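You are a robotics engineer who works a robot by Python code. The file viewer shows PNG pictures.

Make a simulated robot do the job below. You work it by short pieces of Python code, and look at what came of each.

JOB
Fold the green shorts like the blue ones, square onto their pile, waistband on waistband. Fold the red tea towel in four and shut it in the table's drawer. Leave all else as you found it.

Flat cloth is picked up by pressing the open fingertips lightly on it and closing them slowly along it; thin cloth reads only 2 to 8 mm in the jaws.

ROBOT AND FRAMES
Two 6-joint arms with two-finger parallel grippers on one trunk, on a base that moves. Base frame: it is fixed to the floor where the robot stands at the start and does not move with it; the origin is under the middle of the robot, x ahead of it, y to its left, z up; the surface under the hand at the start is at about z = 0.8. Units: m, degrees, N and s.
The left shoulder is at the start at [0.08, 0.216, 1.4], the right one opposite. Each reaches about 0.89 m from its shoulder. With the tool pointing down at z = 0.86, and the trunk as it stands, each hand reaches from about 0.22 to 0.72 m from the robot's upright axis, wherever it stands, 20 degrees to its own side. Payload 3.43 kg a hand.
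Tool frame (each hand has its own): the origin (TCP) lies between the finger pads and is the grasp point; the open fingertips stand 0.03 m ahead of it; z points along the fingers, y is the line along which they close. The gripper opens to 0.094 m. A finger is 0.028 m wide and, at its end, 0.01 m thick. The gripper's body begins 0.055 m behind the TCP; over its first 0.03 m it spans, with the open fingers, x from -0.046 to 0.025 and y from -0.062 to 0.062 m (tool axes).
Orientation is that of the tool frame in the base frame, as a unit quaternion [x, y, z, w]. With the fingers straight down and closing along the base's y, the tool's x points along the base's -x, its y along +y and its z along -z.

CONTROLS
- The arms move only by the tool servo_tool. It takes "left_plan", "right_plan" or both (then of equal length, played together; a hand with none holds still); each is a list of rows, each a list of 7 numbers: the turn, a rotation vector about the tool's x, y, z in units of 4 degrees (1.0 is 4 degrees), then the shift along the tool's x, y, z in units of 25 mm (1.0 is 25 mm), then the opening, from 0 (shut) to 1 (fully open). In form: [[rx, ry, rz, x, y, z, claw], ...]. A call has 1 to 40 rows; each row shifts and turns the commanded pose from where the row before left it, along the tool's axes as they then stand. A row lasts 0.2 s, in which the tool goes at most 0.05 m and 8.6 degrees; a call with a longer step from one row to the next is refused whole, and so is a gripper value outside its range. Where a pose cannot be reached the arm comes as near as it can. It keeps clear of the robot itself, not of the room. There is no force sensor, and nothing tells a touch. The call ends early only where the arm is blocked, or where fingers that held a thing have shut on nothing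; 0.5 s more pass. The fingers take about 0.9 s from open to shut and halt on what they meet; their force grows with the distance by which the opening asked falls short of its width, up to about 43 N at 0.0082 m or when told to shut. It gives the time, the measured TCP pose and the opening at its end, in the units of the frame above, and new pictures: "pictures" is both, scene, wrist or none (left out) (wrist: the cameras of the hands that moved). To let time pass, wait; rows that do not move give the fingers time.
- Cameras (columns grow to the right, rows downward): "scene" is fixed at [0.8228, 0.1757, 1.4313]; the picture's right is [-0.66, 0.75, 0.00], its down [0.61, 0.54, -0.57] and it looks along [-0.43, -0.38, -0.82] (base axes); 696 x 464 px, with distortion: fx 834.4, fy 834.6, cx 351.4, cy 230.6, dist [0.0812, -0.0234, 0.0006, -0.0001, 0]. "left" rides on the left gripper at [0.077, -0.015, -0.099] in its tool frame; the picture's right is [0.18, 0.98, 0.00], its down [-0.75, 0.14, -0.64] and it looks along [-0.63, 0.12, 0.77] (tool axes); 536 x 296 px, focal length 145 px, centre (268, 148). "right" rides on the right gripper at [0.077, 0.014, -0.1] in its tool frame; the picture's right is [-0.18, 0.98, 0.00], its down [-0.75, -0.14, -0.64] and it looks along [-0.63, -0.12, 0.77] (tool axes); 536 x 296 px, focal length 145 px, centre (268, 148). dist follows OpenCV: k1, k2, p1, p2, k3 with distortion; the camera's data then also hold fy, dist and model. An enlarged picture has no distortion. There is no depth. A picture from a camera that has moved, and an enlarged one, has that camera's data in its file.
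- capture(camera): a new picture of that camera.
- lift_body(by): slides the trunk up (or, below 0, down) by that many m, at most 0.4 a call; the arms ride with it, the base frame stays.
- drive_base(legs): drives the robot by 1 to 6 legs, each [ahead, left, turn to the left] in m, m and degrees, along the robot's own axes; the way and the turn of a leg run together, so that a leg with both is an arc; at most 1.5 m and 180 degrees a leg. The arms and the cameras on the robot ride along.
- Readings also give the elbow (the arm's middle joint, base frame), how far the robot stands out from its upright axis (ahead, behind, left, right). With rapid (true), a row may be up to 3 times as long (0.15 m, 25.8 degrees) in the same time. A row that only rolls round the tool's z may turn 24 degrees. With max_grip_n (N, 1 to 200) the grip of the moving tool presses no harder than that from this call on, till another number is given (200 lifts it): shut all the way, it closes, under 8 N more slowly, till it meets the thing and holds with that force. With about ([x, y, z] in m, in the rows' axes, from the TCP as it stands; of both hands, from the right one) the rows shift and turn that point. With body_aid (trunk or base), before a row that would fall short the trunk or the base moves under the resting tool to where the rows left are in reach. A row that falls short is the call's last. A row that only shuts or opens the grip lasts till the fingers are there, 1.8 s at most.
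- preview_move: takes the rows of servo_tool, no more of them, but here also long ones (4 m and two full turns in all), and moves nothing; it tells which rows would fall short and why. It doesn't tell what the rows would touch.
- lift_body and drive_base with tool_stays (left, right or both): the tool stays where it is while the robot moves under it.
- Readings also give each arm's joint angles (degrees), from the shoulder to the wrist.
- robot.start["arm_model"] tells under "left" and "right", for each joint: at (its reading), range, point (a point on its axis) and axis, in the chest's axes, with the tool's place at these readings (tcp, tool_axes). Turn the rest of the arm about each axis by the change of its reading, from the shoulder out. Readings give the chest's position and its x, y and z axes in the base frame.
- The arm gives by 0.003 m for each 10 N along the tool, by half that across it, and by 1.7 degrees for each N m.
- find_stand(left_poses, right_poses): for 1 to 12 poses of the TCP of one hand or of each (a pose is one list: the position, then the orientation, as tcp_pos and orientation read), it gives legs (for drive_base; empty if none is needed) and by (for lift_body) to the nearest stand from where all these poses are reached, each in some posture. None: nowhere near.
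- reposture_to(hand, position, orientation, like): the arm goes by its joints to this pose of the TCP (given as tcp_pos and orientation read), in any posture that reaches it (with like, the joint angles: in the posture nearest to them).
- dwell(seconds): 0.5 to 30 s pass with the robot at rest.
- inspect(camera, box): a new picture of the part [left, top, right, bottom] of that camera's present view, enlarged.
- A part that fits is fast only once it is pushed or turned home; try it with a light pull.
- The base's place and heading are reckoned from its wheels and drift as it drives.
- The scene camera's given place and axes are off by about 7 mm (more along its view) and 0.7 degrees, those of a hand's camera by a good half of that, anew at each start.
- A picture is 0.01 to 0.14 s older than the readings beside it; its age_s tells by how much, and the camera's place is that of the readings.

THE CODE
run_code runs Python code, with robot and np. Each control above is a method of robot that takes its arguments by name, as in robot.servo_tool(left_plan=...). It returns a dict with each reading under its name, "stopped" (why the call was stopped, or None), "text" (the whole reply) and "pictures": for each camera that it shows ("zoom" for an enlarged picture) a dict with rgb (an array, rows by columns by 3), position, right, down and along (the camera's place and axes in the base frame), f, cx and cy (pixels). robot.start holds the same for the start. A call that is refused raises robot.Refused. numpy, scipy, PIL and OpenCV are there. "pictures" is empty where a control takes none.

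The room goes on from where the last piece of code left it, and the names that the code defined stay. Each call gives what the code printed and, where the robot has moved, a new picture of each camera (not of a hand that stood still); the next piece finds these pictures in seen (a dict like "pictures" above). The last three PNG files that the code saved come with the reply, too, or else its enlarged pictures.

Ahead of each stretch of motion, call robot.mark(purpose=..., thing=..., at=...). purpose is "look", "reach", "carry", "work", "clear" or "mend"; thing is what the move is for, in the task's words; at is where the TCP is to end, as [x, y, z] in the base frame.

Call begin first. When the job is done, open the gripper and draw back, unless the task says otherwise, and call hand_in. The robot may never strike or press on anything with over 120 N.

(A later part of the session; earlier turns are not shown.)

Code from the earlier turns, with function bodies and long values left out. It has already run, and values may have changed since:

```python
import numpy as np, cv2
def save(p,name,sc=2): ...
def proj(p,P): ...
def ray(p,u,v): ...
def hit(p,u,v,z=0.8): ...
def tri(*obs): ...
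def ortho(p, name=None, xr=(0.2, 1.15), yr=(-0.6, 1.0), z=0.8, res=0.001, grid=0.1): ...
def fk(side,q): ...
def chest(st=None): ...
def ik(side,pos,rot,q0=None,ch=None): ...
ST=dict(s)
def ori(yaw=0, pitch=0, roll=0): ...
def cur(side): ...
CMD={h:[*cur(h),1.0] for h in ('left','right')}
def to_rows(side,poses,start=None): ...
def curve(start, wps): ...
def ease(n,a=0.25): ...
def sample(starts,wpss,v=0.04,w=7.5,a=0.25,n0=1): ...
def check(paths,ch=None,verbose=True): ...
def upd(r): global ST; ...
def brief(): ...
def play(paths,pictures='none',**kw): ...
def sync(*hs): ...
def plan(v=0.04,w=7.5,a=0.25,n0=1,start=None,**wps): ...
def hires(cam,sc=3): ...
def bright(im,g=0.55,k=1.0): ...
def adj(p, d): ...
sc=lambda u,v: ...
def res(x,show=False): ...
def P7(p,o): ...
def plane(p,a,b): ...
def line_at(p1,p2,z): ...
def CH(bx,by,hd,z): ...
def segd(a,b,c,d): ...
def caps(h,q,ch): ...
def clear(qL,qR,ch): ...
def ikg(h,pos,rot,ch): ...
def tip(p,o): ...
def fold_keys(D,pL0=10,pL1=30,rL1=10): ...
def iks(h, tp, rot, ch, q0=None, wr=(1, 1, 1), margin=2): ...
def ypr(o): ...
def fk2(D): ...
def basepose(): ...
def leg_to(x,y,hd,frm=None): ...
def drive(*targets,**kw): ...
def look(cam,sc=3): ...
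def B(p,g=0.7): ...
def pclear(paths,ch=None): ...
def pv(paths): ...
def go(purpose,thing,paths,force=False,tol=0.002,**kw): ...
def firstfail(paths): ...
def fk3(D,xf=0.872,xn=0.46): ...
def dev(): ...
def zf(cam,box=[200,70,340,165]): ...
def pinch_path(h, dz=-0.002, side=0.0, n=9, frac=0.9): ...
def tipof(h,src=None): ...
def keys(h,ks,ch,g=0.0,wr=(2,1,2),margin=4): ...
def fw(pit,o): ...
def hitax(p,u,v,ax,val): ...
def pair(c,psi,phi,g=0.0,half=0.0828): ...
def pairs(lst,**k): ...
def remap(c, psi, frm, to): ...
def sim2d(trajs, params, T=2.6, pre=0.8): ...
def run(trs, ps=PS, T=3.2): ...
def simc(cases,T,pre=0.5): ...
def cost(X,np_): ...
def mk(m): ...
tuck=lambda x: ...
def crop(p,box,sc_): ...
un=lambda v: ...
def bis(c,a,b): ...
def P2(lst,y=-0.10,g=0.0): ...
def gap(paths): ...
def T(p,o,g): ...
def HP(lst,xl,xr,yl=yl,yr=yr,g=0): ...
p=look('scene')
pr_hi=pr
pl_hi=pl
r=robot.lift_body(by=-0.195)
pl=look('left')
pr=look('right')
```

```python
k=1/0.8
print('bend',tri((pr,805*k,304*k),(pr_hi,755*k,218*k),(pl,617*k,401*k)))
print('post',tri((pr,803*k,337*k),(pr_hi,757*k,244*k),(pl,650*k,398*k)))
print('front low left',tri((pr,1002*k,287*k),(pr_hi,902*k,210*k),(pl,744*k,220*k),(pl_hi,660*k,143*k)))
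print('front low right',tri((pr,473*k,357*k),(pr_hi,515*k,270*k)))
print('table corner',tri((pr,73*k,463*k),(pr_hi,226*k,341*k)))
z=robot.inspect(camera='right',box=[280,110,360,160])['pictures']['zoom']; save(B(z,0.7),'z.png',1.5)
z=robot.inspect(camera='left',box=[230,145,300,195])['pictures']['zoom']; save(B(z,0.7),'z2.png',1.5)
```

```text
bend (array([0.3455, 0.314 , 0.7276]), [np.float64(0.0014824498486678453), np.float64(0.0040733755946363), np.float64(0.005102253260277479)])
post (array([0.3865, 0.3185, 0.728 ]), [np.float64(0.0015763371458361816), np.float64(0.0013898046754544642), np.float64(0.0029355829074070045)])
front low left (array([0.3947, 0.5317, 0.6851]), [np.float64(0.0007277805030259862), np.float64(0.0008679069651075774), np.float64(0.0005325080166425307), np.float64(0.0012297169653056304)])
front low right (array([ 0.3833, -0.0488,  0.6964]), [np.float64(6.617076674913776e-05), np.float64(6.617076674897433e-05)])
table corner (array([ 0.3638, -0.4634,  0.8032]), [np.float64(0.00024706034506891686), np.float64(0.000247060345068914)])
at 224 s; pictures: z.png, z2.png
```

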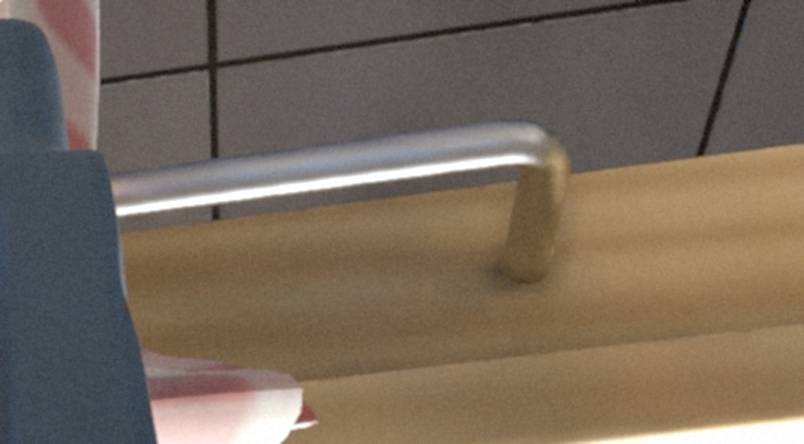

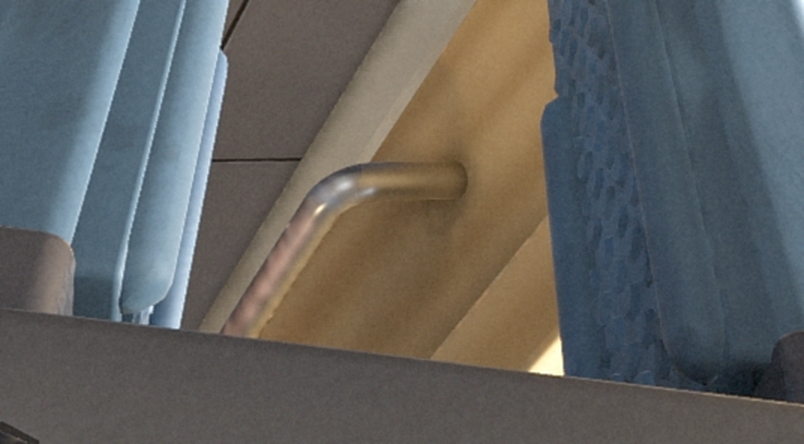

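```python
oH=fw(45,ori(-90)); ax=oH.apply([0,0,1]); bar=np.array([0.344,0.255,0.728])
gp=bar-0.010*ax
ch=chest()
kr=keys('right',[((0.215,0.03,0.87),ori(0,5)),((0.205,-0.15,0.88),ori(0,5))],ch)
paths=plan(v=0.03,a=0.4,left=[((0.235,0.37,0.82),fw(38,ori(-85)),0.37),(gp-0.055*ax,oH,0.36)],right=kr)
r=go('reach',"table's drawer handle",paths)
pl=look('left'); save(B(pl,0.7),'l.png',0.8); pr=look('right'); save(B(pr,0.7),'r.png',0.8)
```

```text
right [0.215 0.03  0.87 ] [ 0 11  0] [  -6.   16.  105.   -1. -111.    6.] 0.0
  right [ 0.205 -0.15   0.88 ] [ 0 12  0] [  18.   17.  106.    3. -111.  -16.] 0.0
left 17 rows err 0.0000 at 8 qmin [-22.   2.  75. -20. -88. -89.] qmax [ 14.  14. 106.   6. -48. -61.] elbow zmin 0.943 dq 4.0
right 17 rows err 0.0000 at 9 qmin [ -23.   15.   90.   -3. -112.  -16.] qmax [  18.   26.  107.    3. -111.   23.] elbow zmin 0.964 dq 4.0
clearance min 0.213 at 0
preview: every row is in reach
left [0.2991, 0.2553, 0.7738] [0.652, 0.654, 0.272, 0.271] w 0.034 cmd [0.298 0.255 0.774] q [-21.6, 13.9, 0.0, 75.1, -20.4, -47.7, -60.6]
right [0.1991, -0.1496, 0.908] [0.002, 0.994, -0.005, 0.108] w 0.004 cmd [ 0.1986 -0.1497  0.9093] q [18.2, 16.8, 0.0, 105.9, 3.4, -110.7, -15.8]
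base [-0.3354, 0.1956, 0.6] chest [-0.3345, 0.1962, 1.3039] out [0.68, 0.38, 0.36, 0.4] t 228.7
at 230 s; pictures: scene, right, left, l.png, r.png
```

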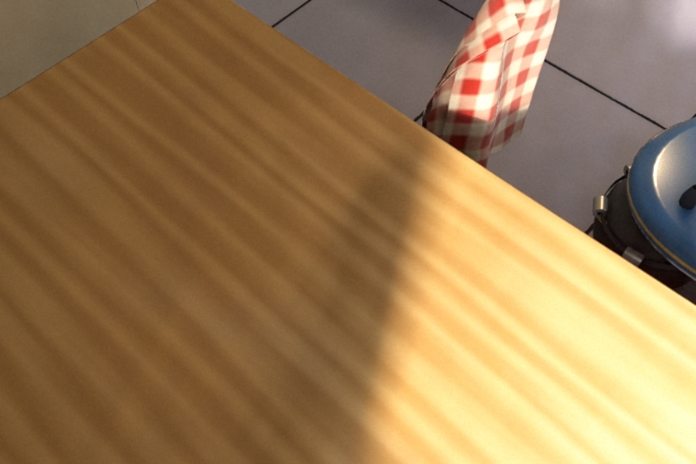

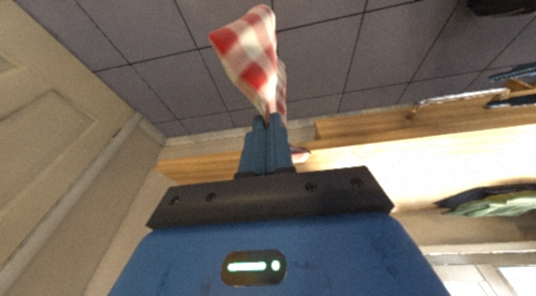

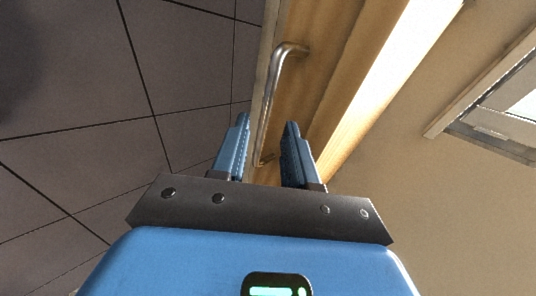

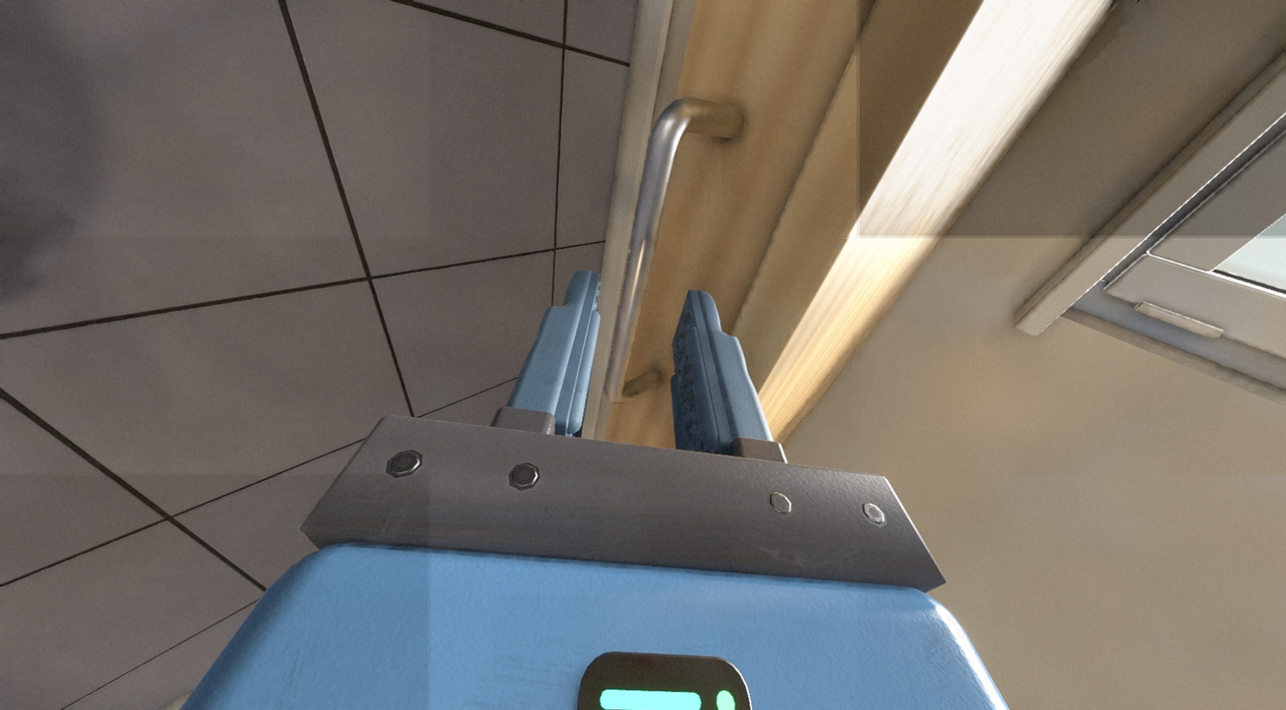

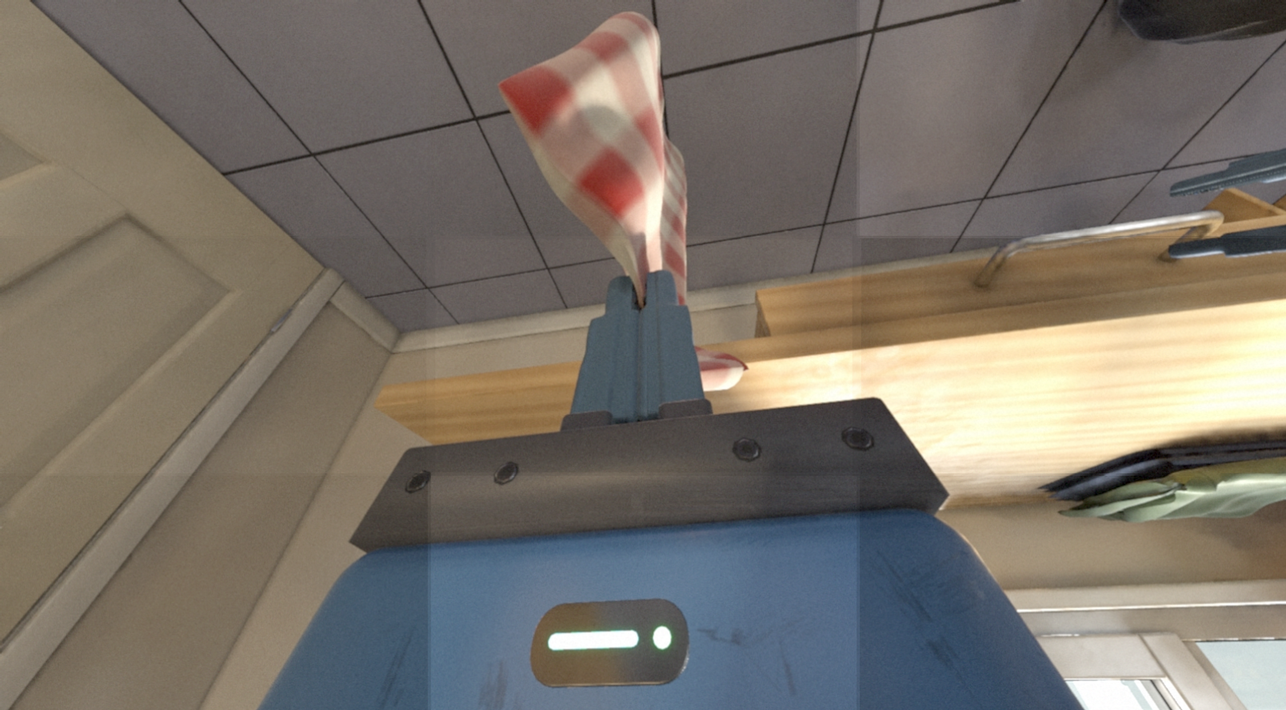

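```python
def plane_of(p,a,b):
    n=np.cross(ray(p,a[0]*k,a[1]*k),ray(p,b[0]*k,b[1]*k)); n/=np.linalg.norm(n); return n,n@np.array(p['position'])
n1,d1=plane_of(pl,(658,170),(616,370)); n2,d2=plane_of(pr,(1040,240),(1185,221))
for y in (0.19,0.255,0.29):
    A=np.array([[n1[0],n1[2]],[n2[0],n2[2]]]); print(y,np.linalg.solve(A,[d1-n1[1]*y,d2-n2[1]*y]).round(4))
print('post L',tri((pl,737*k,121*k),(pr,1167*k,256*k)))
print('post R',tri((pl,657*k,376*k),(pr,982*k,282*k)))
print('bend L',tri((pl,676*k,118*k),(pr,1212*k,219*k)))
print('bend R',tri((pl,614*k,394*k),(pr,1005*k,250*k)))
print(n1,n2)
```

```text
0.19 [0.3639 0.7037]
0.255 [0.3674 0.7017]
0.29 [0.3693 0.7007]
post L (array([0.3931, 0.3235, 0.7221]), [np.float64(0.0009226286322633761), np.float64(0.0009226286322635061)])
post R (array([0.3875, 0.1591, 0.7253]), [np.float64(0.0008148452777422625), np.float64(0.0008148452777423279)])
bend L (array([0.3518, 0.3214, 0.7218]), [np.float64(0.0012024798222686692), np.float64(0.0012024798222687125)])
bend R (array([0.349 , 0.1596, 0.7225]), [np.float64(0.0028824117068923685), np.float64(0.0028824117068924314)])
[-0.6545  0.0133 -0.7559] [ 0.7498 -0.0213  0.6614]
at 230 s; pictures: none, as the robot has not moved
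```

```python
bar=np.array([0.3455,0.255,0.726]); print('resid',n1@bar-d1,n2@bar-d2)
gp=bar-0.010*ax
a=plan(v=0.02,left=[(gp,oH,0.34)])
a['left']+=[(gp,oH,0.2),(gp,oH,0.0)]
r=go('reach',"table's drawer handle",a)
print(ST['left_gripper_width'],np.array(ST['left_tcp_pos'])-gp)
if 0.006<ST['left_gripper_width']<0.02:
    pd=np.array([-1,0.012,0])
    b=plan(v=0.022,a=0.3,left=[(gp+0.19*pd,oH,0.0)])
    r=go('work',"table's drawer",b)
    print(np.array(ST['left_tcp_pos'])-CMD['left'][0])
p=look('scene'); save(B(p,0.8),'s.png',0.6)
pl=look('left'); save(B(pl,0.7),'l.png',0.8); pr=look('right'); save(B(pr,0.7),'r.png',0.8)
```

```text
resid -0.004006233567572237 -0.00037493047951664416
left 6 rows err 0.0000 at 1 qmin [-21.  15.  54. -23. -46. -61.] qmax [-20.  23.  72. -20. -36. -57.] elbow zmin 0.964 dq 7.0
clearance min 0.292 at 0
preview: every row is in reach
left [0.3394, 0.2557, 0.7321] [0.652, 0.654, 0.272, 0.271] w 0.0118 cmd [0.3384 0.255  0.7331] q [-19.9, 23.2, 0.0, 53.6, -23.9, -35.7, -56.2]
right [0.1988, -0.1489, 0.9073] [0.002, 0.994, -0.005, 0.107] w 0.004 cmd [ 0.1986 -0.1497  0.9093] q [18.1, 16.7, 0.0, 106.0, 3.4, -110.7, -15.7]
base [-0.3354, 0.1956, 0.6] chest [-0.3344, 0.1962, 1.3039] out [0.71, 0.38, 0.36, 0.4] t 232.2
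0.0118 [ 0.001   0.0007 -0.001 ]
left 12 rows err 0.0000 at 8 qmin [-31.  -7.  56. -29. -49. -57.] qmax [-20.  22.  93. -23. -37. -47.] elbow zmin 0.940 dq 5.0
clearance min 0.247 at 11
preview: every row is in reach
left [0.1493, 0.257, 0.7322] [0.651, 0.654, 0.274, 0.27] w 0.0118 cmd [0.1484 0.2573 0.7331] q [-31.6, -7.3, 0.0, 92.6, -29.7, -48.5, -46.3]
right [0.1992, -0.1491, 0.9074] [0.002, 0.994, -0.005, 0.107] w 0.004 cmd [ 0.1986 -0.1497  0.9093] q [18.1, 16.8, 0.0, 105.9, 3.4, -110.7, -15.7]
base [-0.3354, 0.1956, 0.6] chest [-0.3344, 0.1961, 1.304] out [0.56, 0.38, 0.36, 0.4] t 235.2
[ 0.0009 -0.0003 -0.0009]
at 235 s; pictures: scene, left, s.png, l.png, r.png
```

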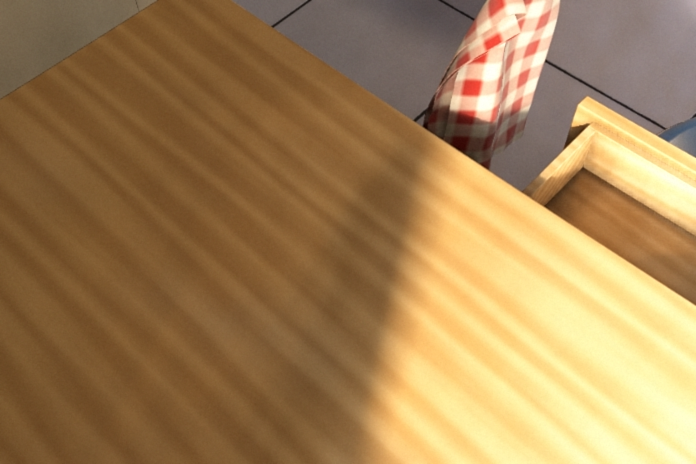

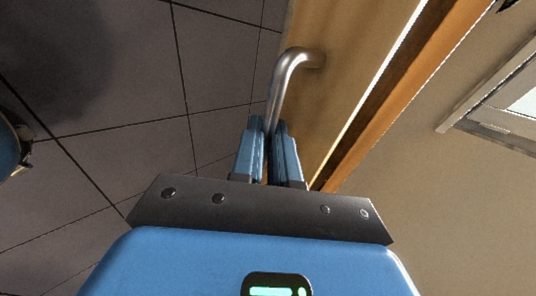

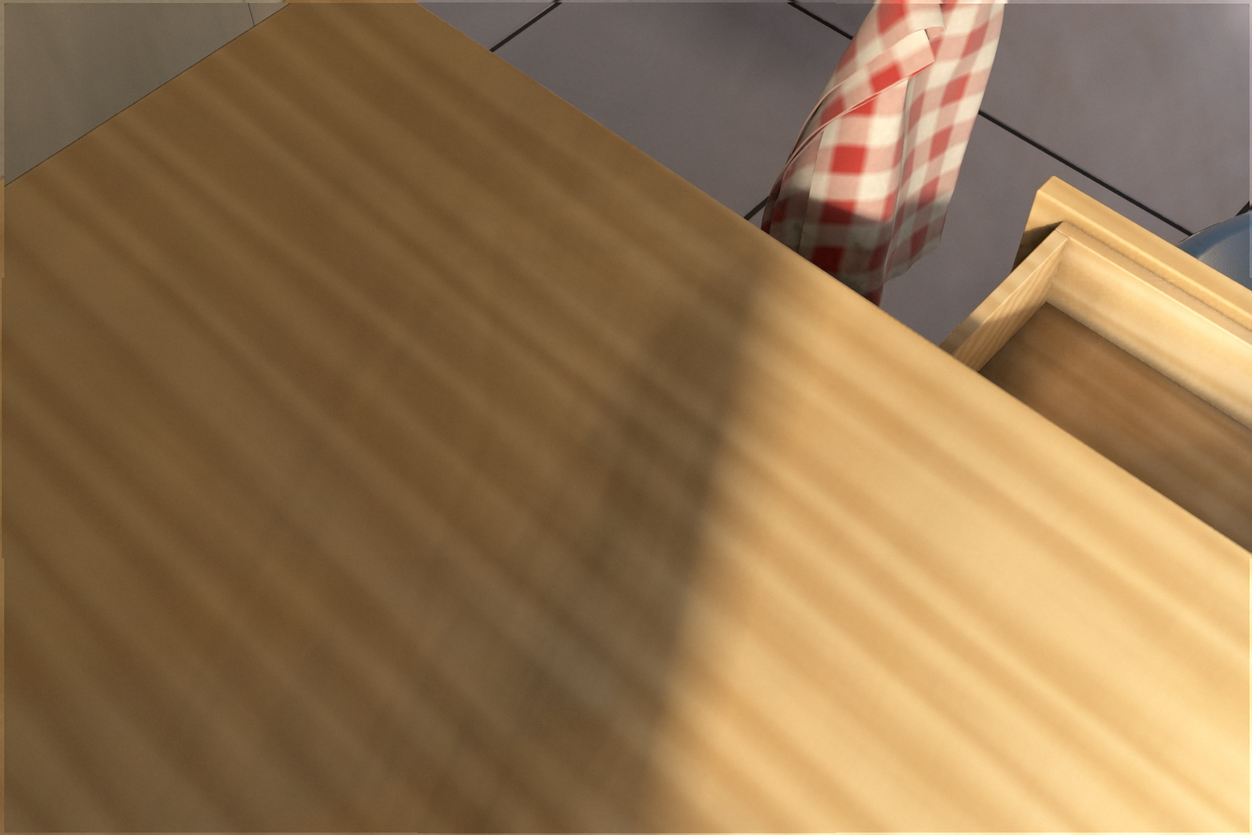

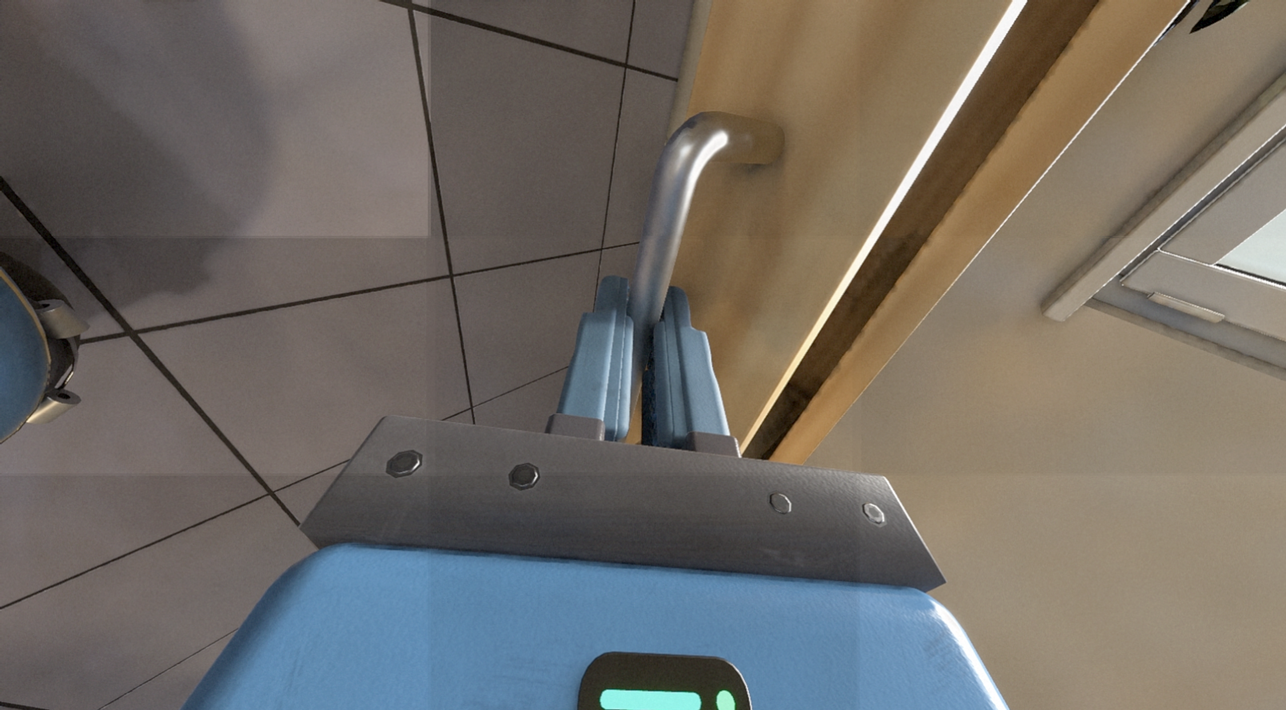

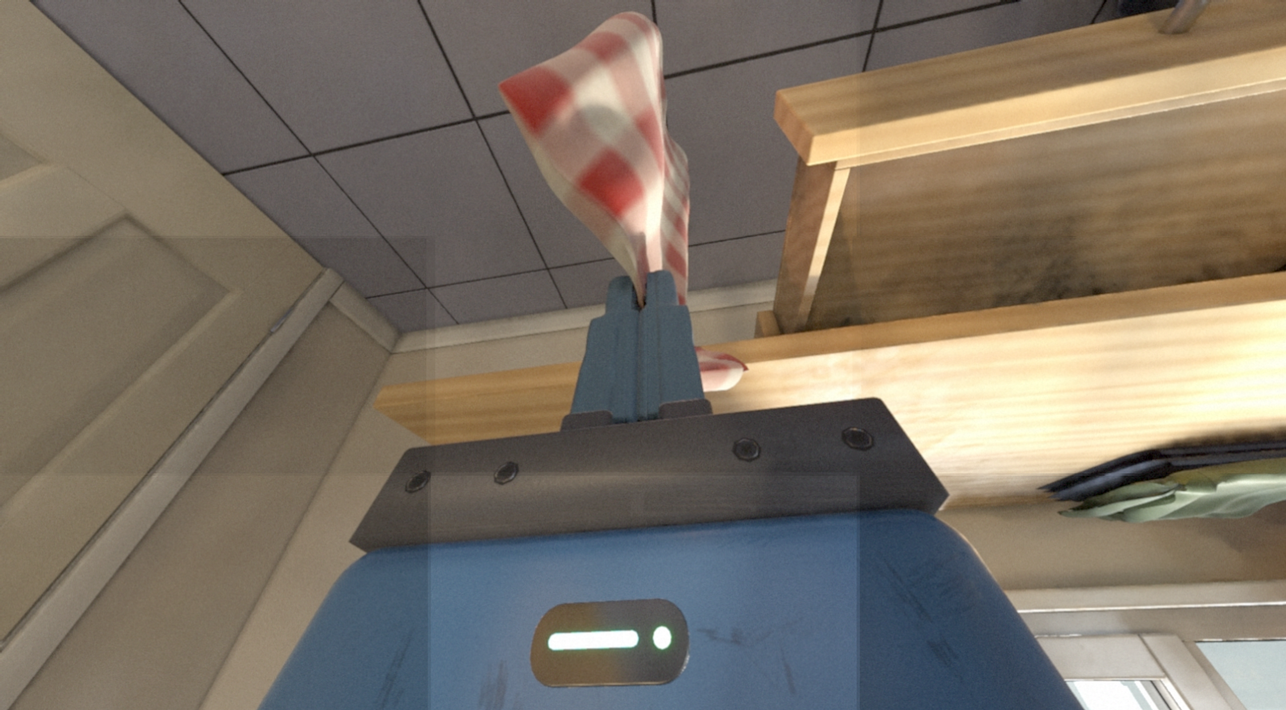

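```python
b=plan(v=0.011,a=0.2,left=[(gp+0.215*pd,oH,0.115),(gp+0.30*pd,oH,0.115)])
b['left']=[(p_,o_,0.115) for p_,o_,g_ in b['left']]
r=go('work',"table's drawer",b)
print(np.array(ST['left_tcp_pos'])-CMD['left'][0])
p=look('scene'); save(B(p,0.8),'s.png',0.6)
pl=look('left'); save(B(pl,0.7),'l.png',0.8); pr=look('right'); save(B(pr,0.7),'r.png',0.8)
```

```text
left 12 rows err 0.0000 at 8 qmin [-46. -21.  93. -38. -55. -47.] qmax [-32.  -8. 104. -29. -49. -30.] elbow zmin 0.940 dq 2.0
clearance min 0.227 at 11
preview: every row is in reach
left [0.0393, 0.2583, 0.7327] [0.652, 0.653, 0.274, 0.271] w 0.012 cmd [0.0384 0.2586 0.7331] q [-46.5, -20.9, 0.0, 104.0, -38.9, -55.0, -29.1]
right [0.1993, -0.1496, 0.9073] [0.002, 0.994, -0.005, 0.107] w 0.004 cmd [ 0.1986 -0.1497  0.9093] q [18.1, 16.8, 0.0, 105.9, 3.4, -110.7, -15.7]
base [-0.3354, 0.1956, 0.6] chest [-0.3343, 0.1957, 1.3039] out [0.56, 0.38, 0.36, 0.4] t 238.0
[ 0.0009 -0.0003 -0.0004]
at 238 s; pictures: scene, left, s.png, l.png, r.png
```

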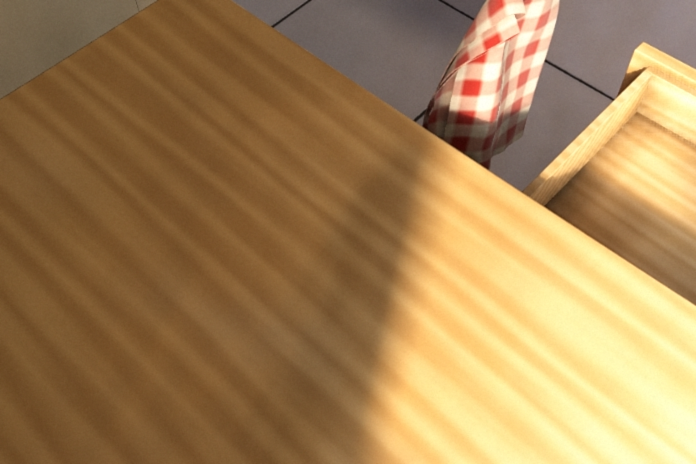

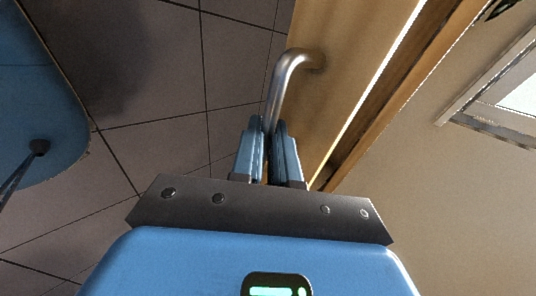

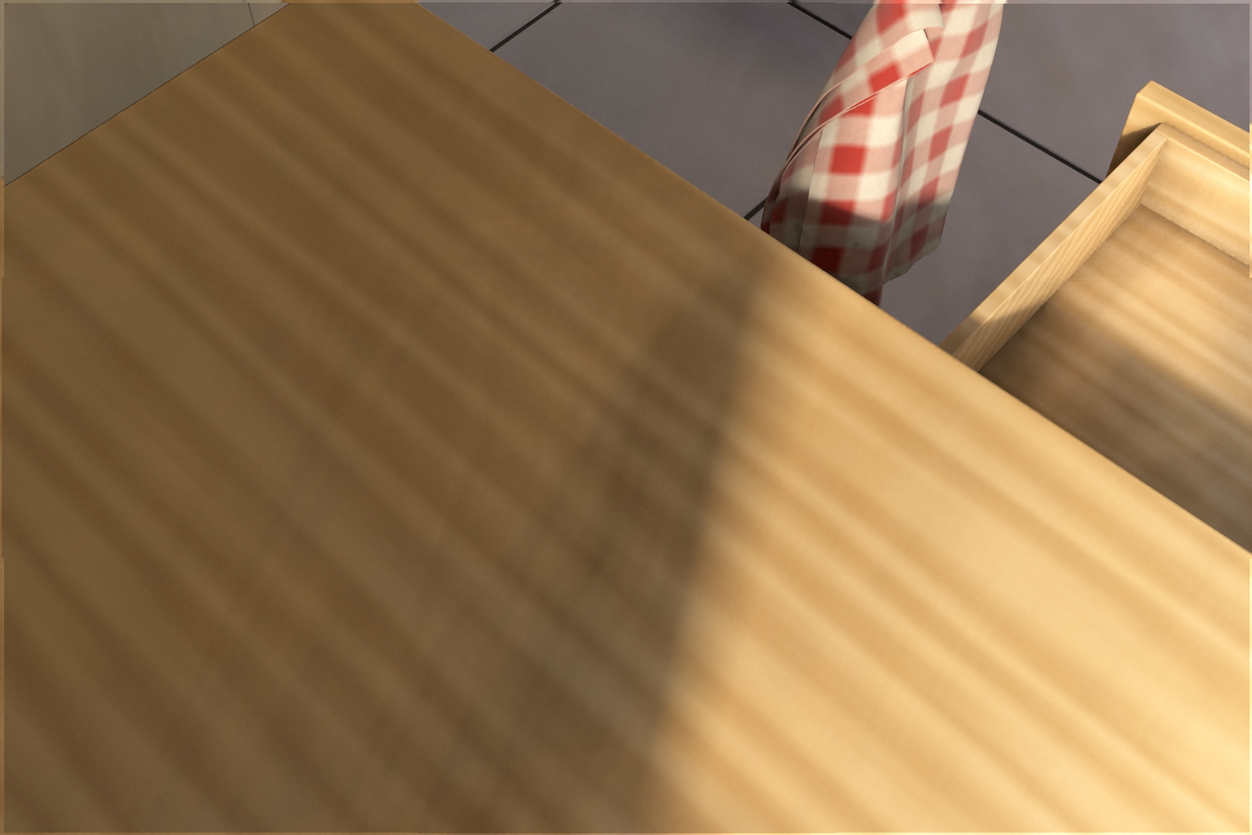

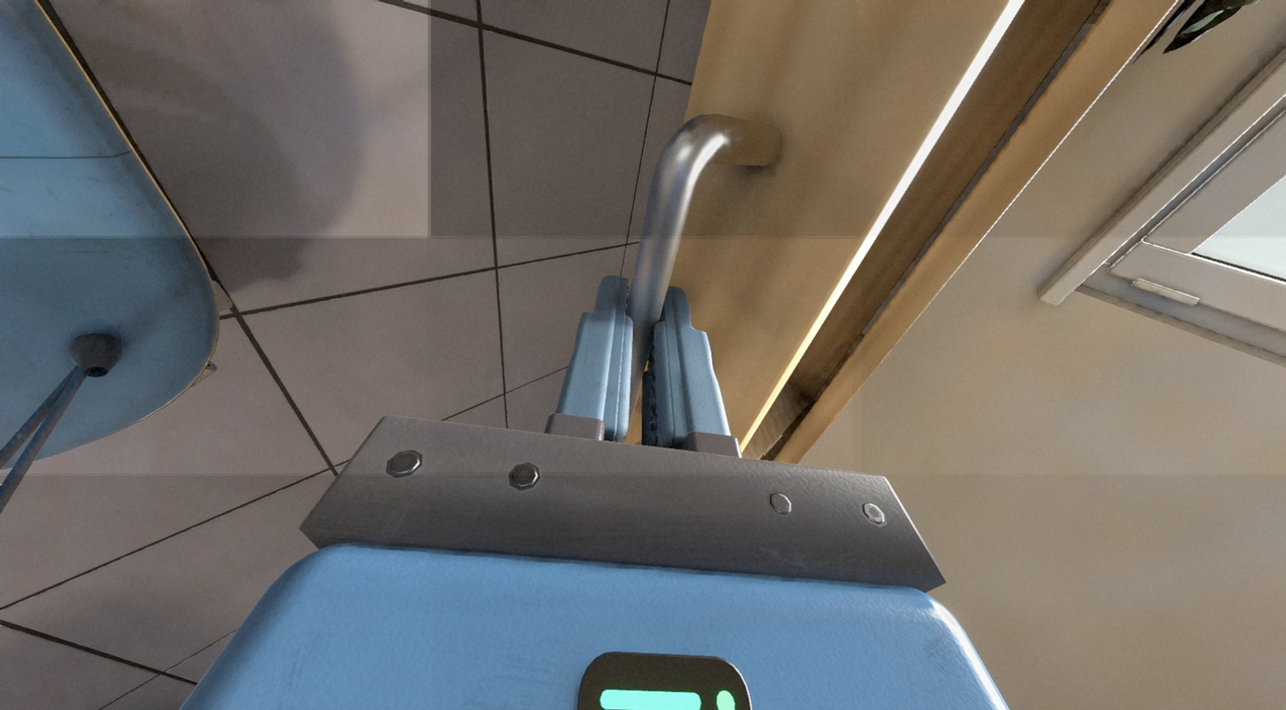

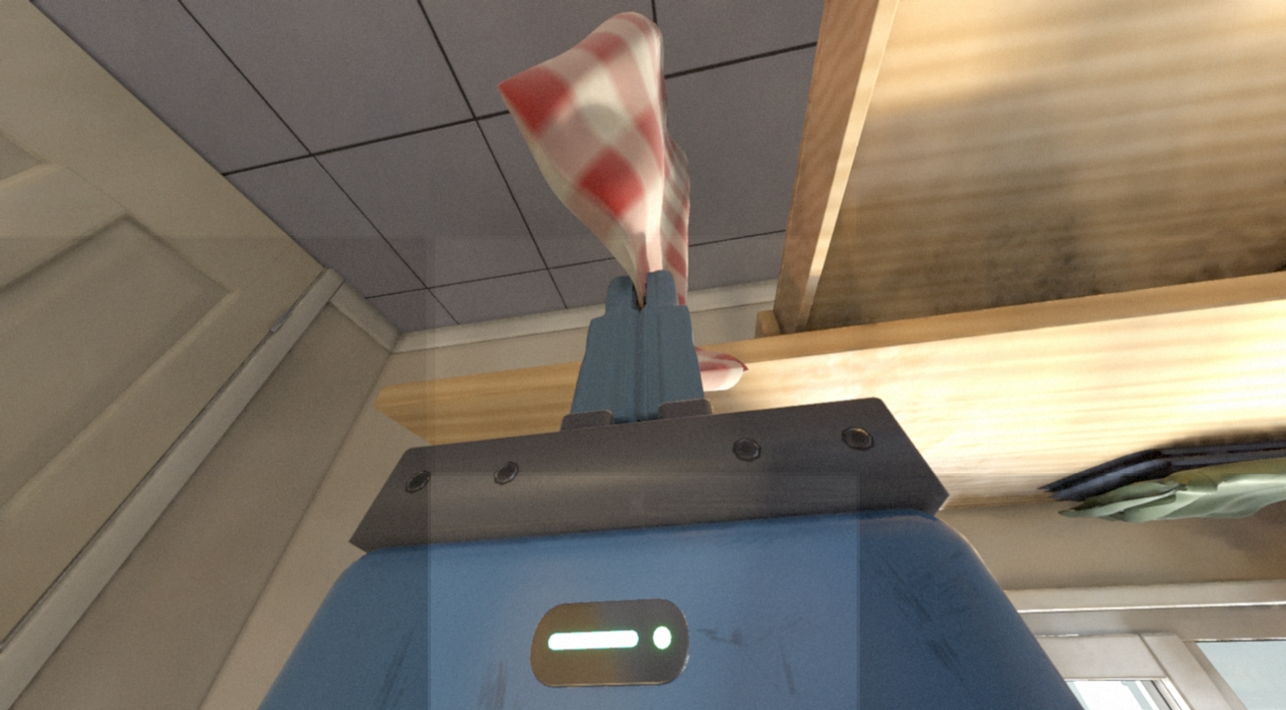

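```python
def tri2(p,a,b,disp):
    o=np.array(p['position']); r1=ray(p,a[0]/0.6,a[1]/0.6); r2=ray(p,b[0]/0.6,b[1]/0.6)
    t,*_=np.linalg.lstsq(np.c_[-r1,r2],disp,rcond=None); return (o+t[1]*r2).round(4), np.linalg.norm(-r1*t[0]+r2*t[1]-disp).round(4)
disp=np.array([-0.11,0.0013,0])
print('floor corner',tri2(p,(1046,302),(1141,204),disp))
print('box top inner',tri2(p,(1068,238),(1166,139),disp))
print('front top outer',tri2(p,(1053,176),(1151,81),disp))
print('front top inner',tri2(p,(1037,191),(1137,93),disp))
for z in (0.69,0.70,0.71): print(z,hit(p,1141/0.6,204/0.6,z).round(4))
for z in (0.755,0.765,0.775): print(z,hit(p,1166/0.6,139/0.6,z).round(4), hit(pr,897*k,0,z).round(4),hit(pr,815*k,295*k,z).round(4))
z=robot.inspect(camera='scene',box=[410,0,590,170])['pictures']['zoom']; save(B(z,0.7),'z.png',1.6)
```

```text
floor corner (array([ 0.1029, -0.0216,  0.697 ]), np.float64(0.0004))
box top inner (array([ 0.0971, -0.0241,  0.7496]), np.float64(0.0004))
front top outer (array([ 0.0749, -0.0526,  0.7645]), np.float64(0.0005))
front top inner (array([ 0.0982, -0.0511,  0.7718]), np.float64(0.0))
0.69 [ 0.0959 -0.0235  0.69  ]
0.7 [ 0.1058 -0.0208  0.7   ]
0.71 [ 0.1157 -0.0182  0.71  ]
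0.755 [ 0.1029 -0.0225  0.755 ] [ 0.151  -0.0171  0.755 ] [ 0.3423 -0.0175  0.755 ]
0.765 [ 0.1137 -0.0196  0.765 ] [ 0.1489 -0.0222  0.765 ] [ 0.3321 -0.0226  0.765 ]
0.775 [ 0.1244 -0.0167  0.775 ] [ 0.1468 -0.0273  0.775 ] [ 0.3218 -0.0277  0.775 ]
at 238 s; pictures: z.png
```

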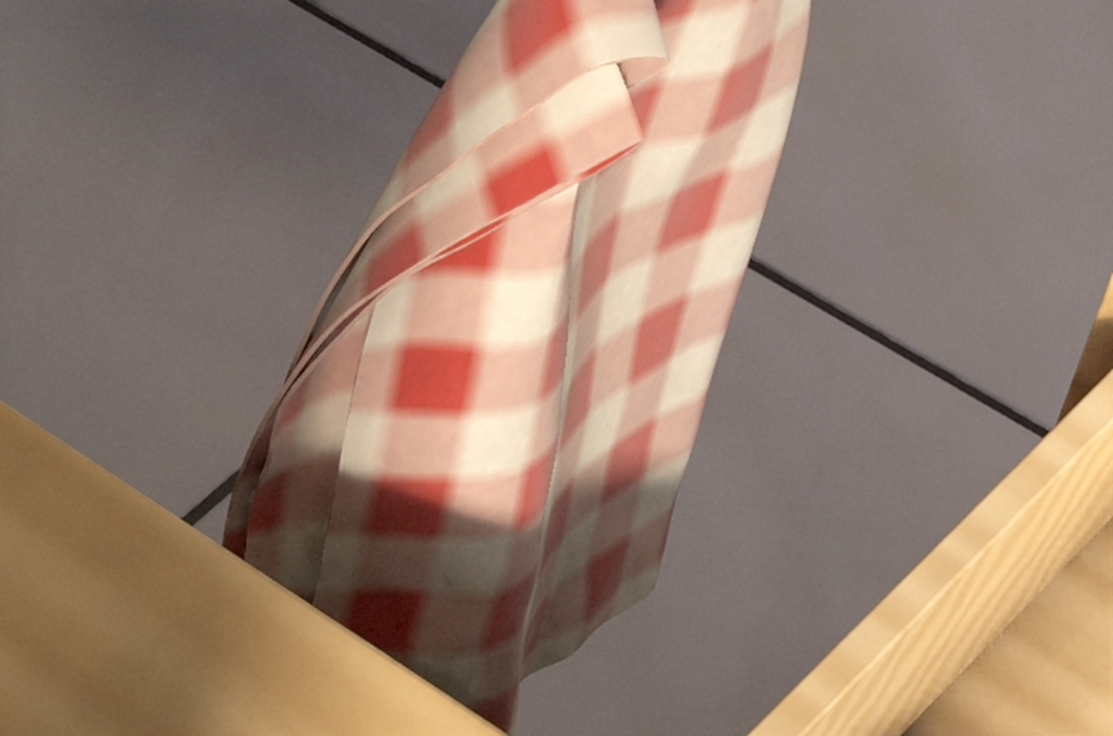

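```python
ch=chest(); X=0.243
kc=keys('right',[((0.225,-0.10,0.965),ori(0,22,3)),((X,0.02,0.995),ori(0,24,10)),((X,0.22,0.99),ori(0,15,22)),((X,0.42,0.975),ori(0,6,32))],ch)
carry=plan(v=0.03,a=0.35,right=kc)
check(carry); pclear(carry); pv(carry)
kd=keys('right',[((X,0.385,0.935),ori(0,4,33)),((X,0.315,0.865),ori(0,2,36)),((X,0.235,0.79),ori(0,0,40)),((X,0.18,0.74),ori(0,0,44)),((X,0.163,0.714),ori(0,0,45))],ch)
lay=plan(v=0.022,start={'left':CMD['left'],'right':list(carry['right'][-1])},right=kd)
both={'right':carry['right']+lay['right']}
check(both); pclear(both)
```

```text
right [ 0.225 -0.1    0.965] [ 0 27  3] [  15.   17.  120.   10. -111.   -9.] 0.0
  right [0.243 0.02  0.995] [ 0 30 10] [   1.   19.  122.   11. -111.    4.] 0.0
  right [0.243 0.22  0.99 ] [ 0 16 22] [ -18.   29.  105.   17. -111.   25.] 0.0
  right [0.243 0.42  0.975] [ 0  6 32] [-33.  42.  75.  23. -94.  38.] 0.0
right 30 rows err 0.0000 at 5 qmin [ -33.   17.   75.    4. -113.  -16.] qmax [ 18.  42. 122.  23. -94.  38.] elbow zmin 0.967 dq 4.0
clearance min 0.127 at 24
preview: every row is in reach
  right [0.243 0.385 0.935] [ 0  4 33] [-29.  37.  76.  26. -92.  35.] 0.0
  right [0.243 0.315 0.865] [ 0  2 36] [-21.  29.  76.  32. -89.  25.] 0.0
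  right [0.243 0.235 0.79 ] [ 0  0 40] [-11.  25.  68.  39. -85.  11.] 0.0
  right [0.243 0.18  0.74 ] [ 0  0 44] [ -4.  25.  56.  45. -81.  -3.] 0.0
  right [0.243 0.163 0.714] [ 0  0 45] [ -1.  27.  48.  46. -78. -10.] 0.0
right 52 rows err 0.0000 at 48 qmin [ -33.   17.   48.    4. -113.  -16.] qmax [ 18.  42. 122.  46. -78.  38.] elbow zmin 0.967 dq 4.0
clearance min 0.127 at 24
at 238 s; pictures: scene
```

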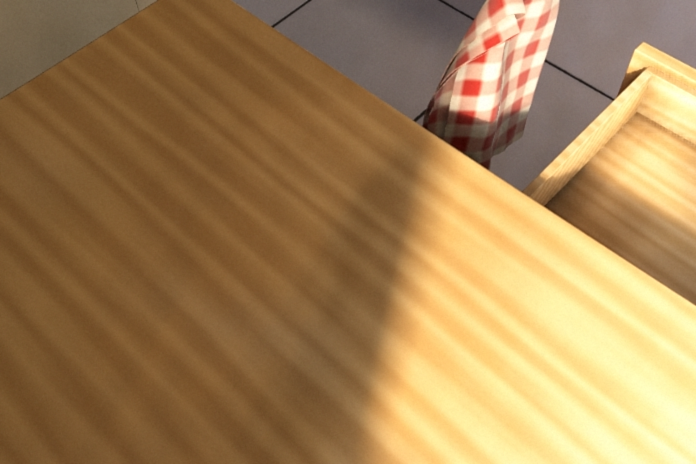

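```python
r=go('carry','red tea towel',carry)
pl=look('left'); save(B(pl,0.7),'l.png',0.8); pr=look('right'); save(B(pr,0.7),'r.png',0.8)
```

```text
right 30 rows err 0.0000 at 5 qmin [ -33.   17.   75.    4. -113.  -16.] qmax [ 18.  42. 122.  23. -94.  38.] elbow zmin 0.967 dq 4.0
clearance min 0.127 at 24
preview: every row is in reach
left [0.0388, 0.2584, 0.7328] [0.652, 0.653, 0.274, 0.271] w 0.012 cmd [0.0384 0.2586 0.7331] q [-46.6, -21.0, 0.0, 104.0, -38.8, -55.1, -29.1]
right [0.2409, 0.4043, 0.9991] [-0.016, 0.96, 0.275, 0.051] w 0.004 cmd [0.2403 0.4041 1.0003] q [-32.9, 42.1, 0.0, 75.1, 23.2, -93.5, 37.9]
base [-0.3354, 0.1956, 0.6] chest [-0.3344, 0.1962, 1.3039] out [0.62, 0.38, 0.36, 0.34] t 244.3
at 247 s; pictures: scene, right, l.png, r.png
```

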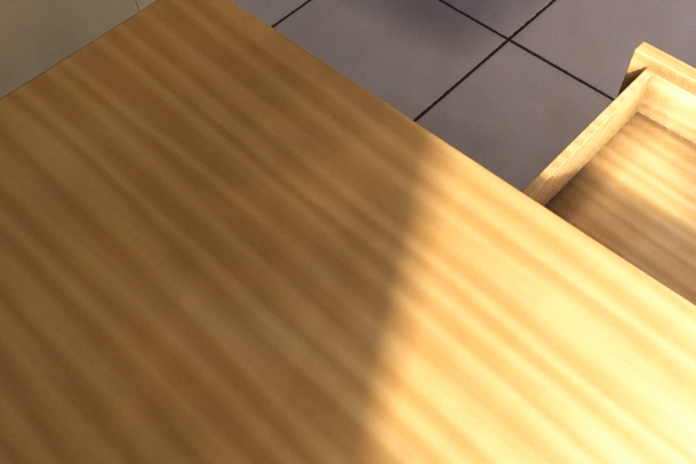

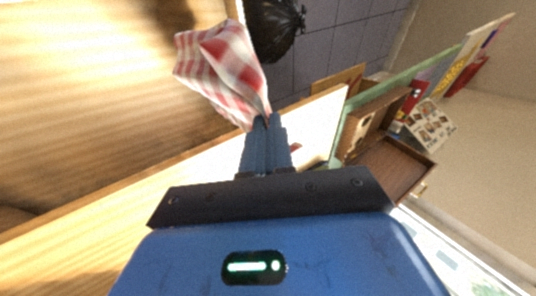

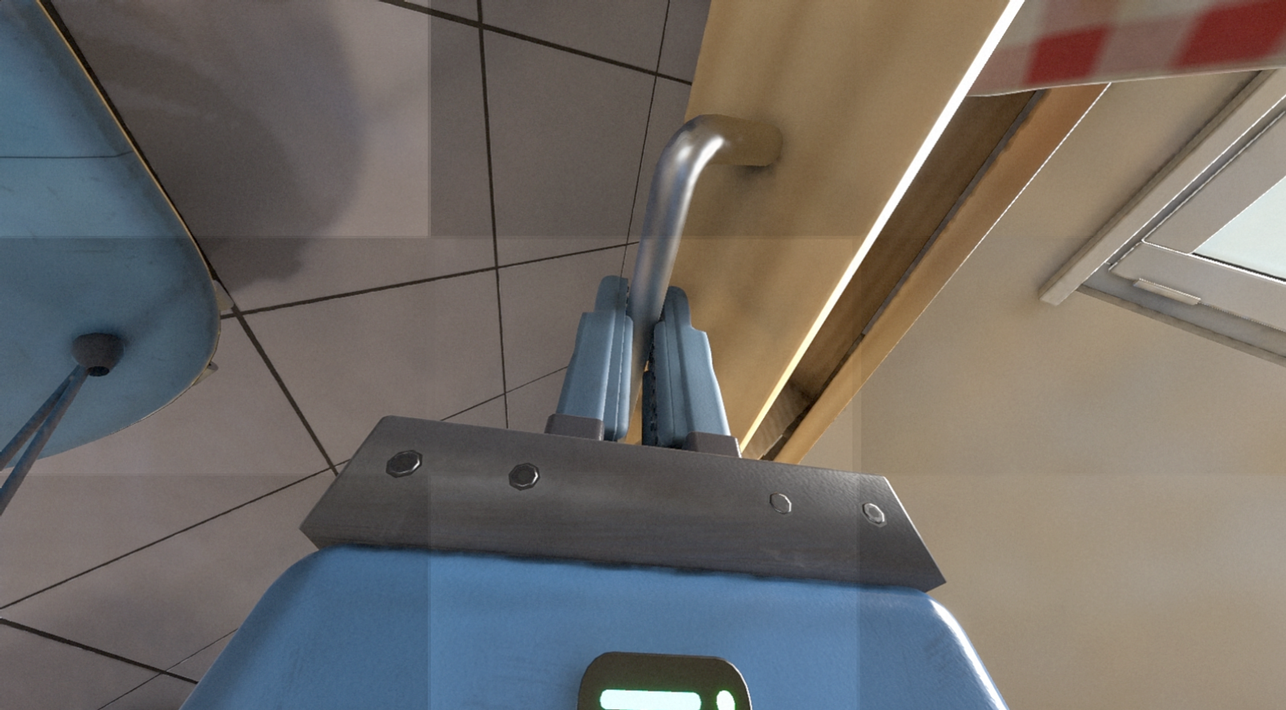

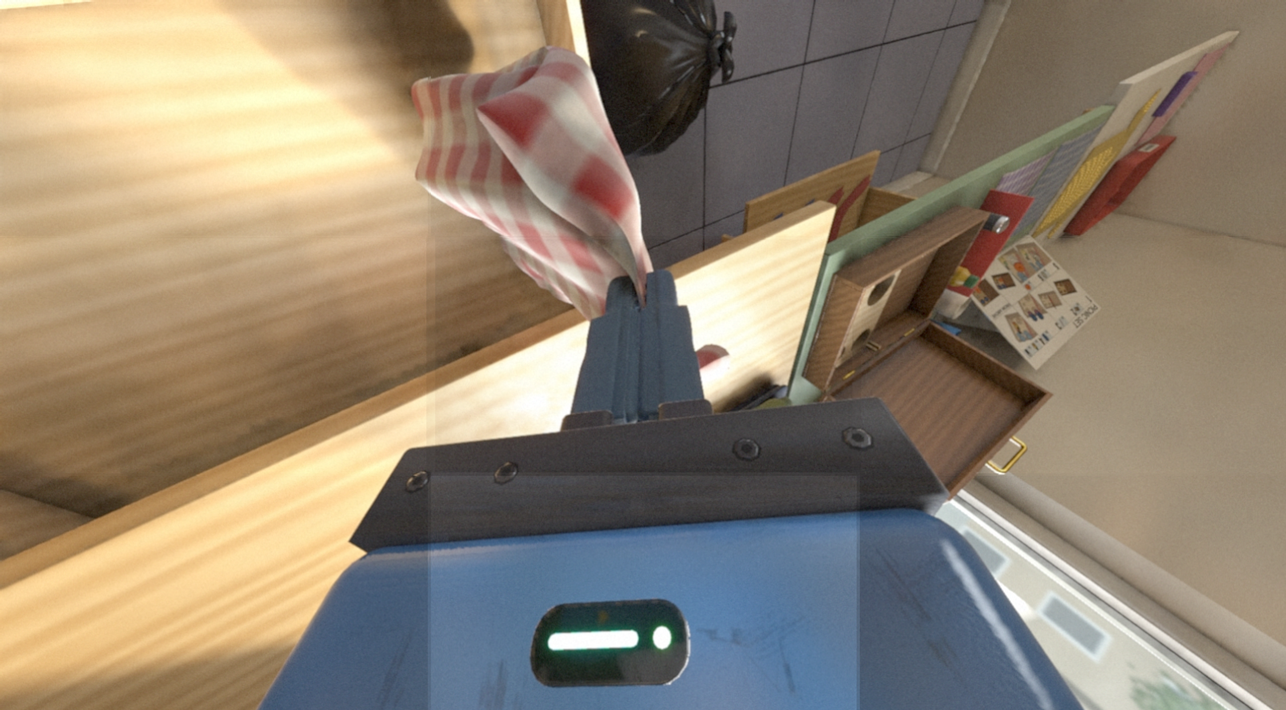

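```python
for uv in((412,88),(424,130),(416,176),(460,208),(503,238),(520,268),(585,315)):
    print(uv,hit(pr,uv[0]*k,uv[1]*k,0.735).round(3))
print('left wall top inner',hit(pr,567*k,5*k,0.762).round(3),'floor edge',hit(pr,538*k,5*k,0.70).round(3))
z=robot.inspect(camera='right',box=[160,5,290,140])['pictures']['zoom']; save(B(z,0.9),'z.png',2.0)
```

```text
(412, 88) [0.174 0.382 0.735]
(424, 130) [0.198 0.377 0.735]
(416, 176) [0.225 0.357 0.735]
(460, 208) [0.256 0.376 0.735]
(503, 238) [0.292 0.399 0.735]
(520, 268) [0.326 0.403 0.735]
(585, 315) [0.415 0.455 0.735]
left wall top inner [0.146 0.499 0.762] floor edge [0.142 0.501 0.7  ]
at 247 s; pictures: z.png
```

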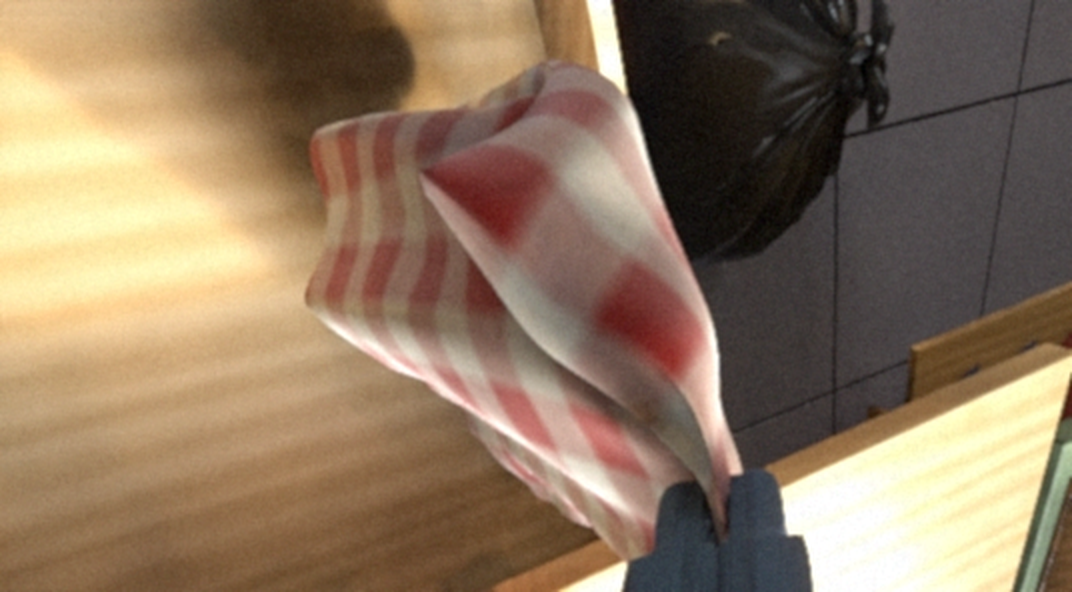

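```python
X=0.241
kd=keys('right',[((X,0.375,0.94),ori(0,3,33)),((X,0.295,0.868),ori(0,1,36)),((X,0.21,0.793),ori(0,0,39)),((X,0.155,0.742),ori(0,0,42))],ch)
lay=plan(v=0.026,right=kd)
r=go('carry','red tea towel',lay)
p=look('scene'); save(B(p,0.9),'s.png',0.6)
pr=look('right'); save(B(pr,0.9),'r.png',0.8)
```

```text
right [0.241 0.375 0.94 ] [ 0  3 33] [-28.  37.  78.  27. -95.  35.] 0.0
  right [0.241 0.295 0.868] [ 0  1 36] [-19.  29.  78.  33. -92.  25.] 0.0
  right [0.241 0.21  0.793] [ 0  0 39] [ -9.  24.  71.  38. -88.  10.] 0.0
  right [0.241 0.155 0.742] [ 0  0 42] [ -1.  24.  60.  42. -84.  -3.] 0.0
right 17 rows err 0.0000 at 13 qmin [-32.  24.  59.  24. -94.  -3.] qmax [ -1.  41.  79.  42. -84.  38.] elbow zmin 0.987 dq 4.0
clearance min 0.130 at 2
preview: every row is in reach
left [0.0387, 0.2584, 0.7328] [0.652, 0.653, 0.273, 0.272] w 0.012 cmd [0.0384 0.2586 0.7331] q [-46.5, -21.0, 0.0, 104.0, -38.7, -54.9, -29.3]
right [0.2415, 0.1351, 0.7635] [0.0, 0.934, 0.358, 0.0] w 0.004 cmd [0.241  0.1349 0.7643] q [-1.4, 24.3, 0.0, 59.3, 42.2, -83.8, -2.9]
base [-0.3354, 0.1956, 0.6] chest [-0.3346, 0.1958, 1.3039] out [0.62, 0.38, 0.36, 0.34] t 250.6
at 251 s; pictures: scene, right, s.png, r.png
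```

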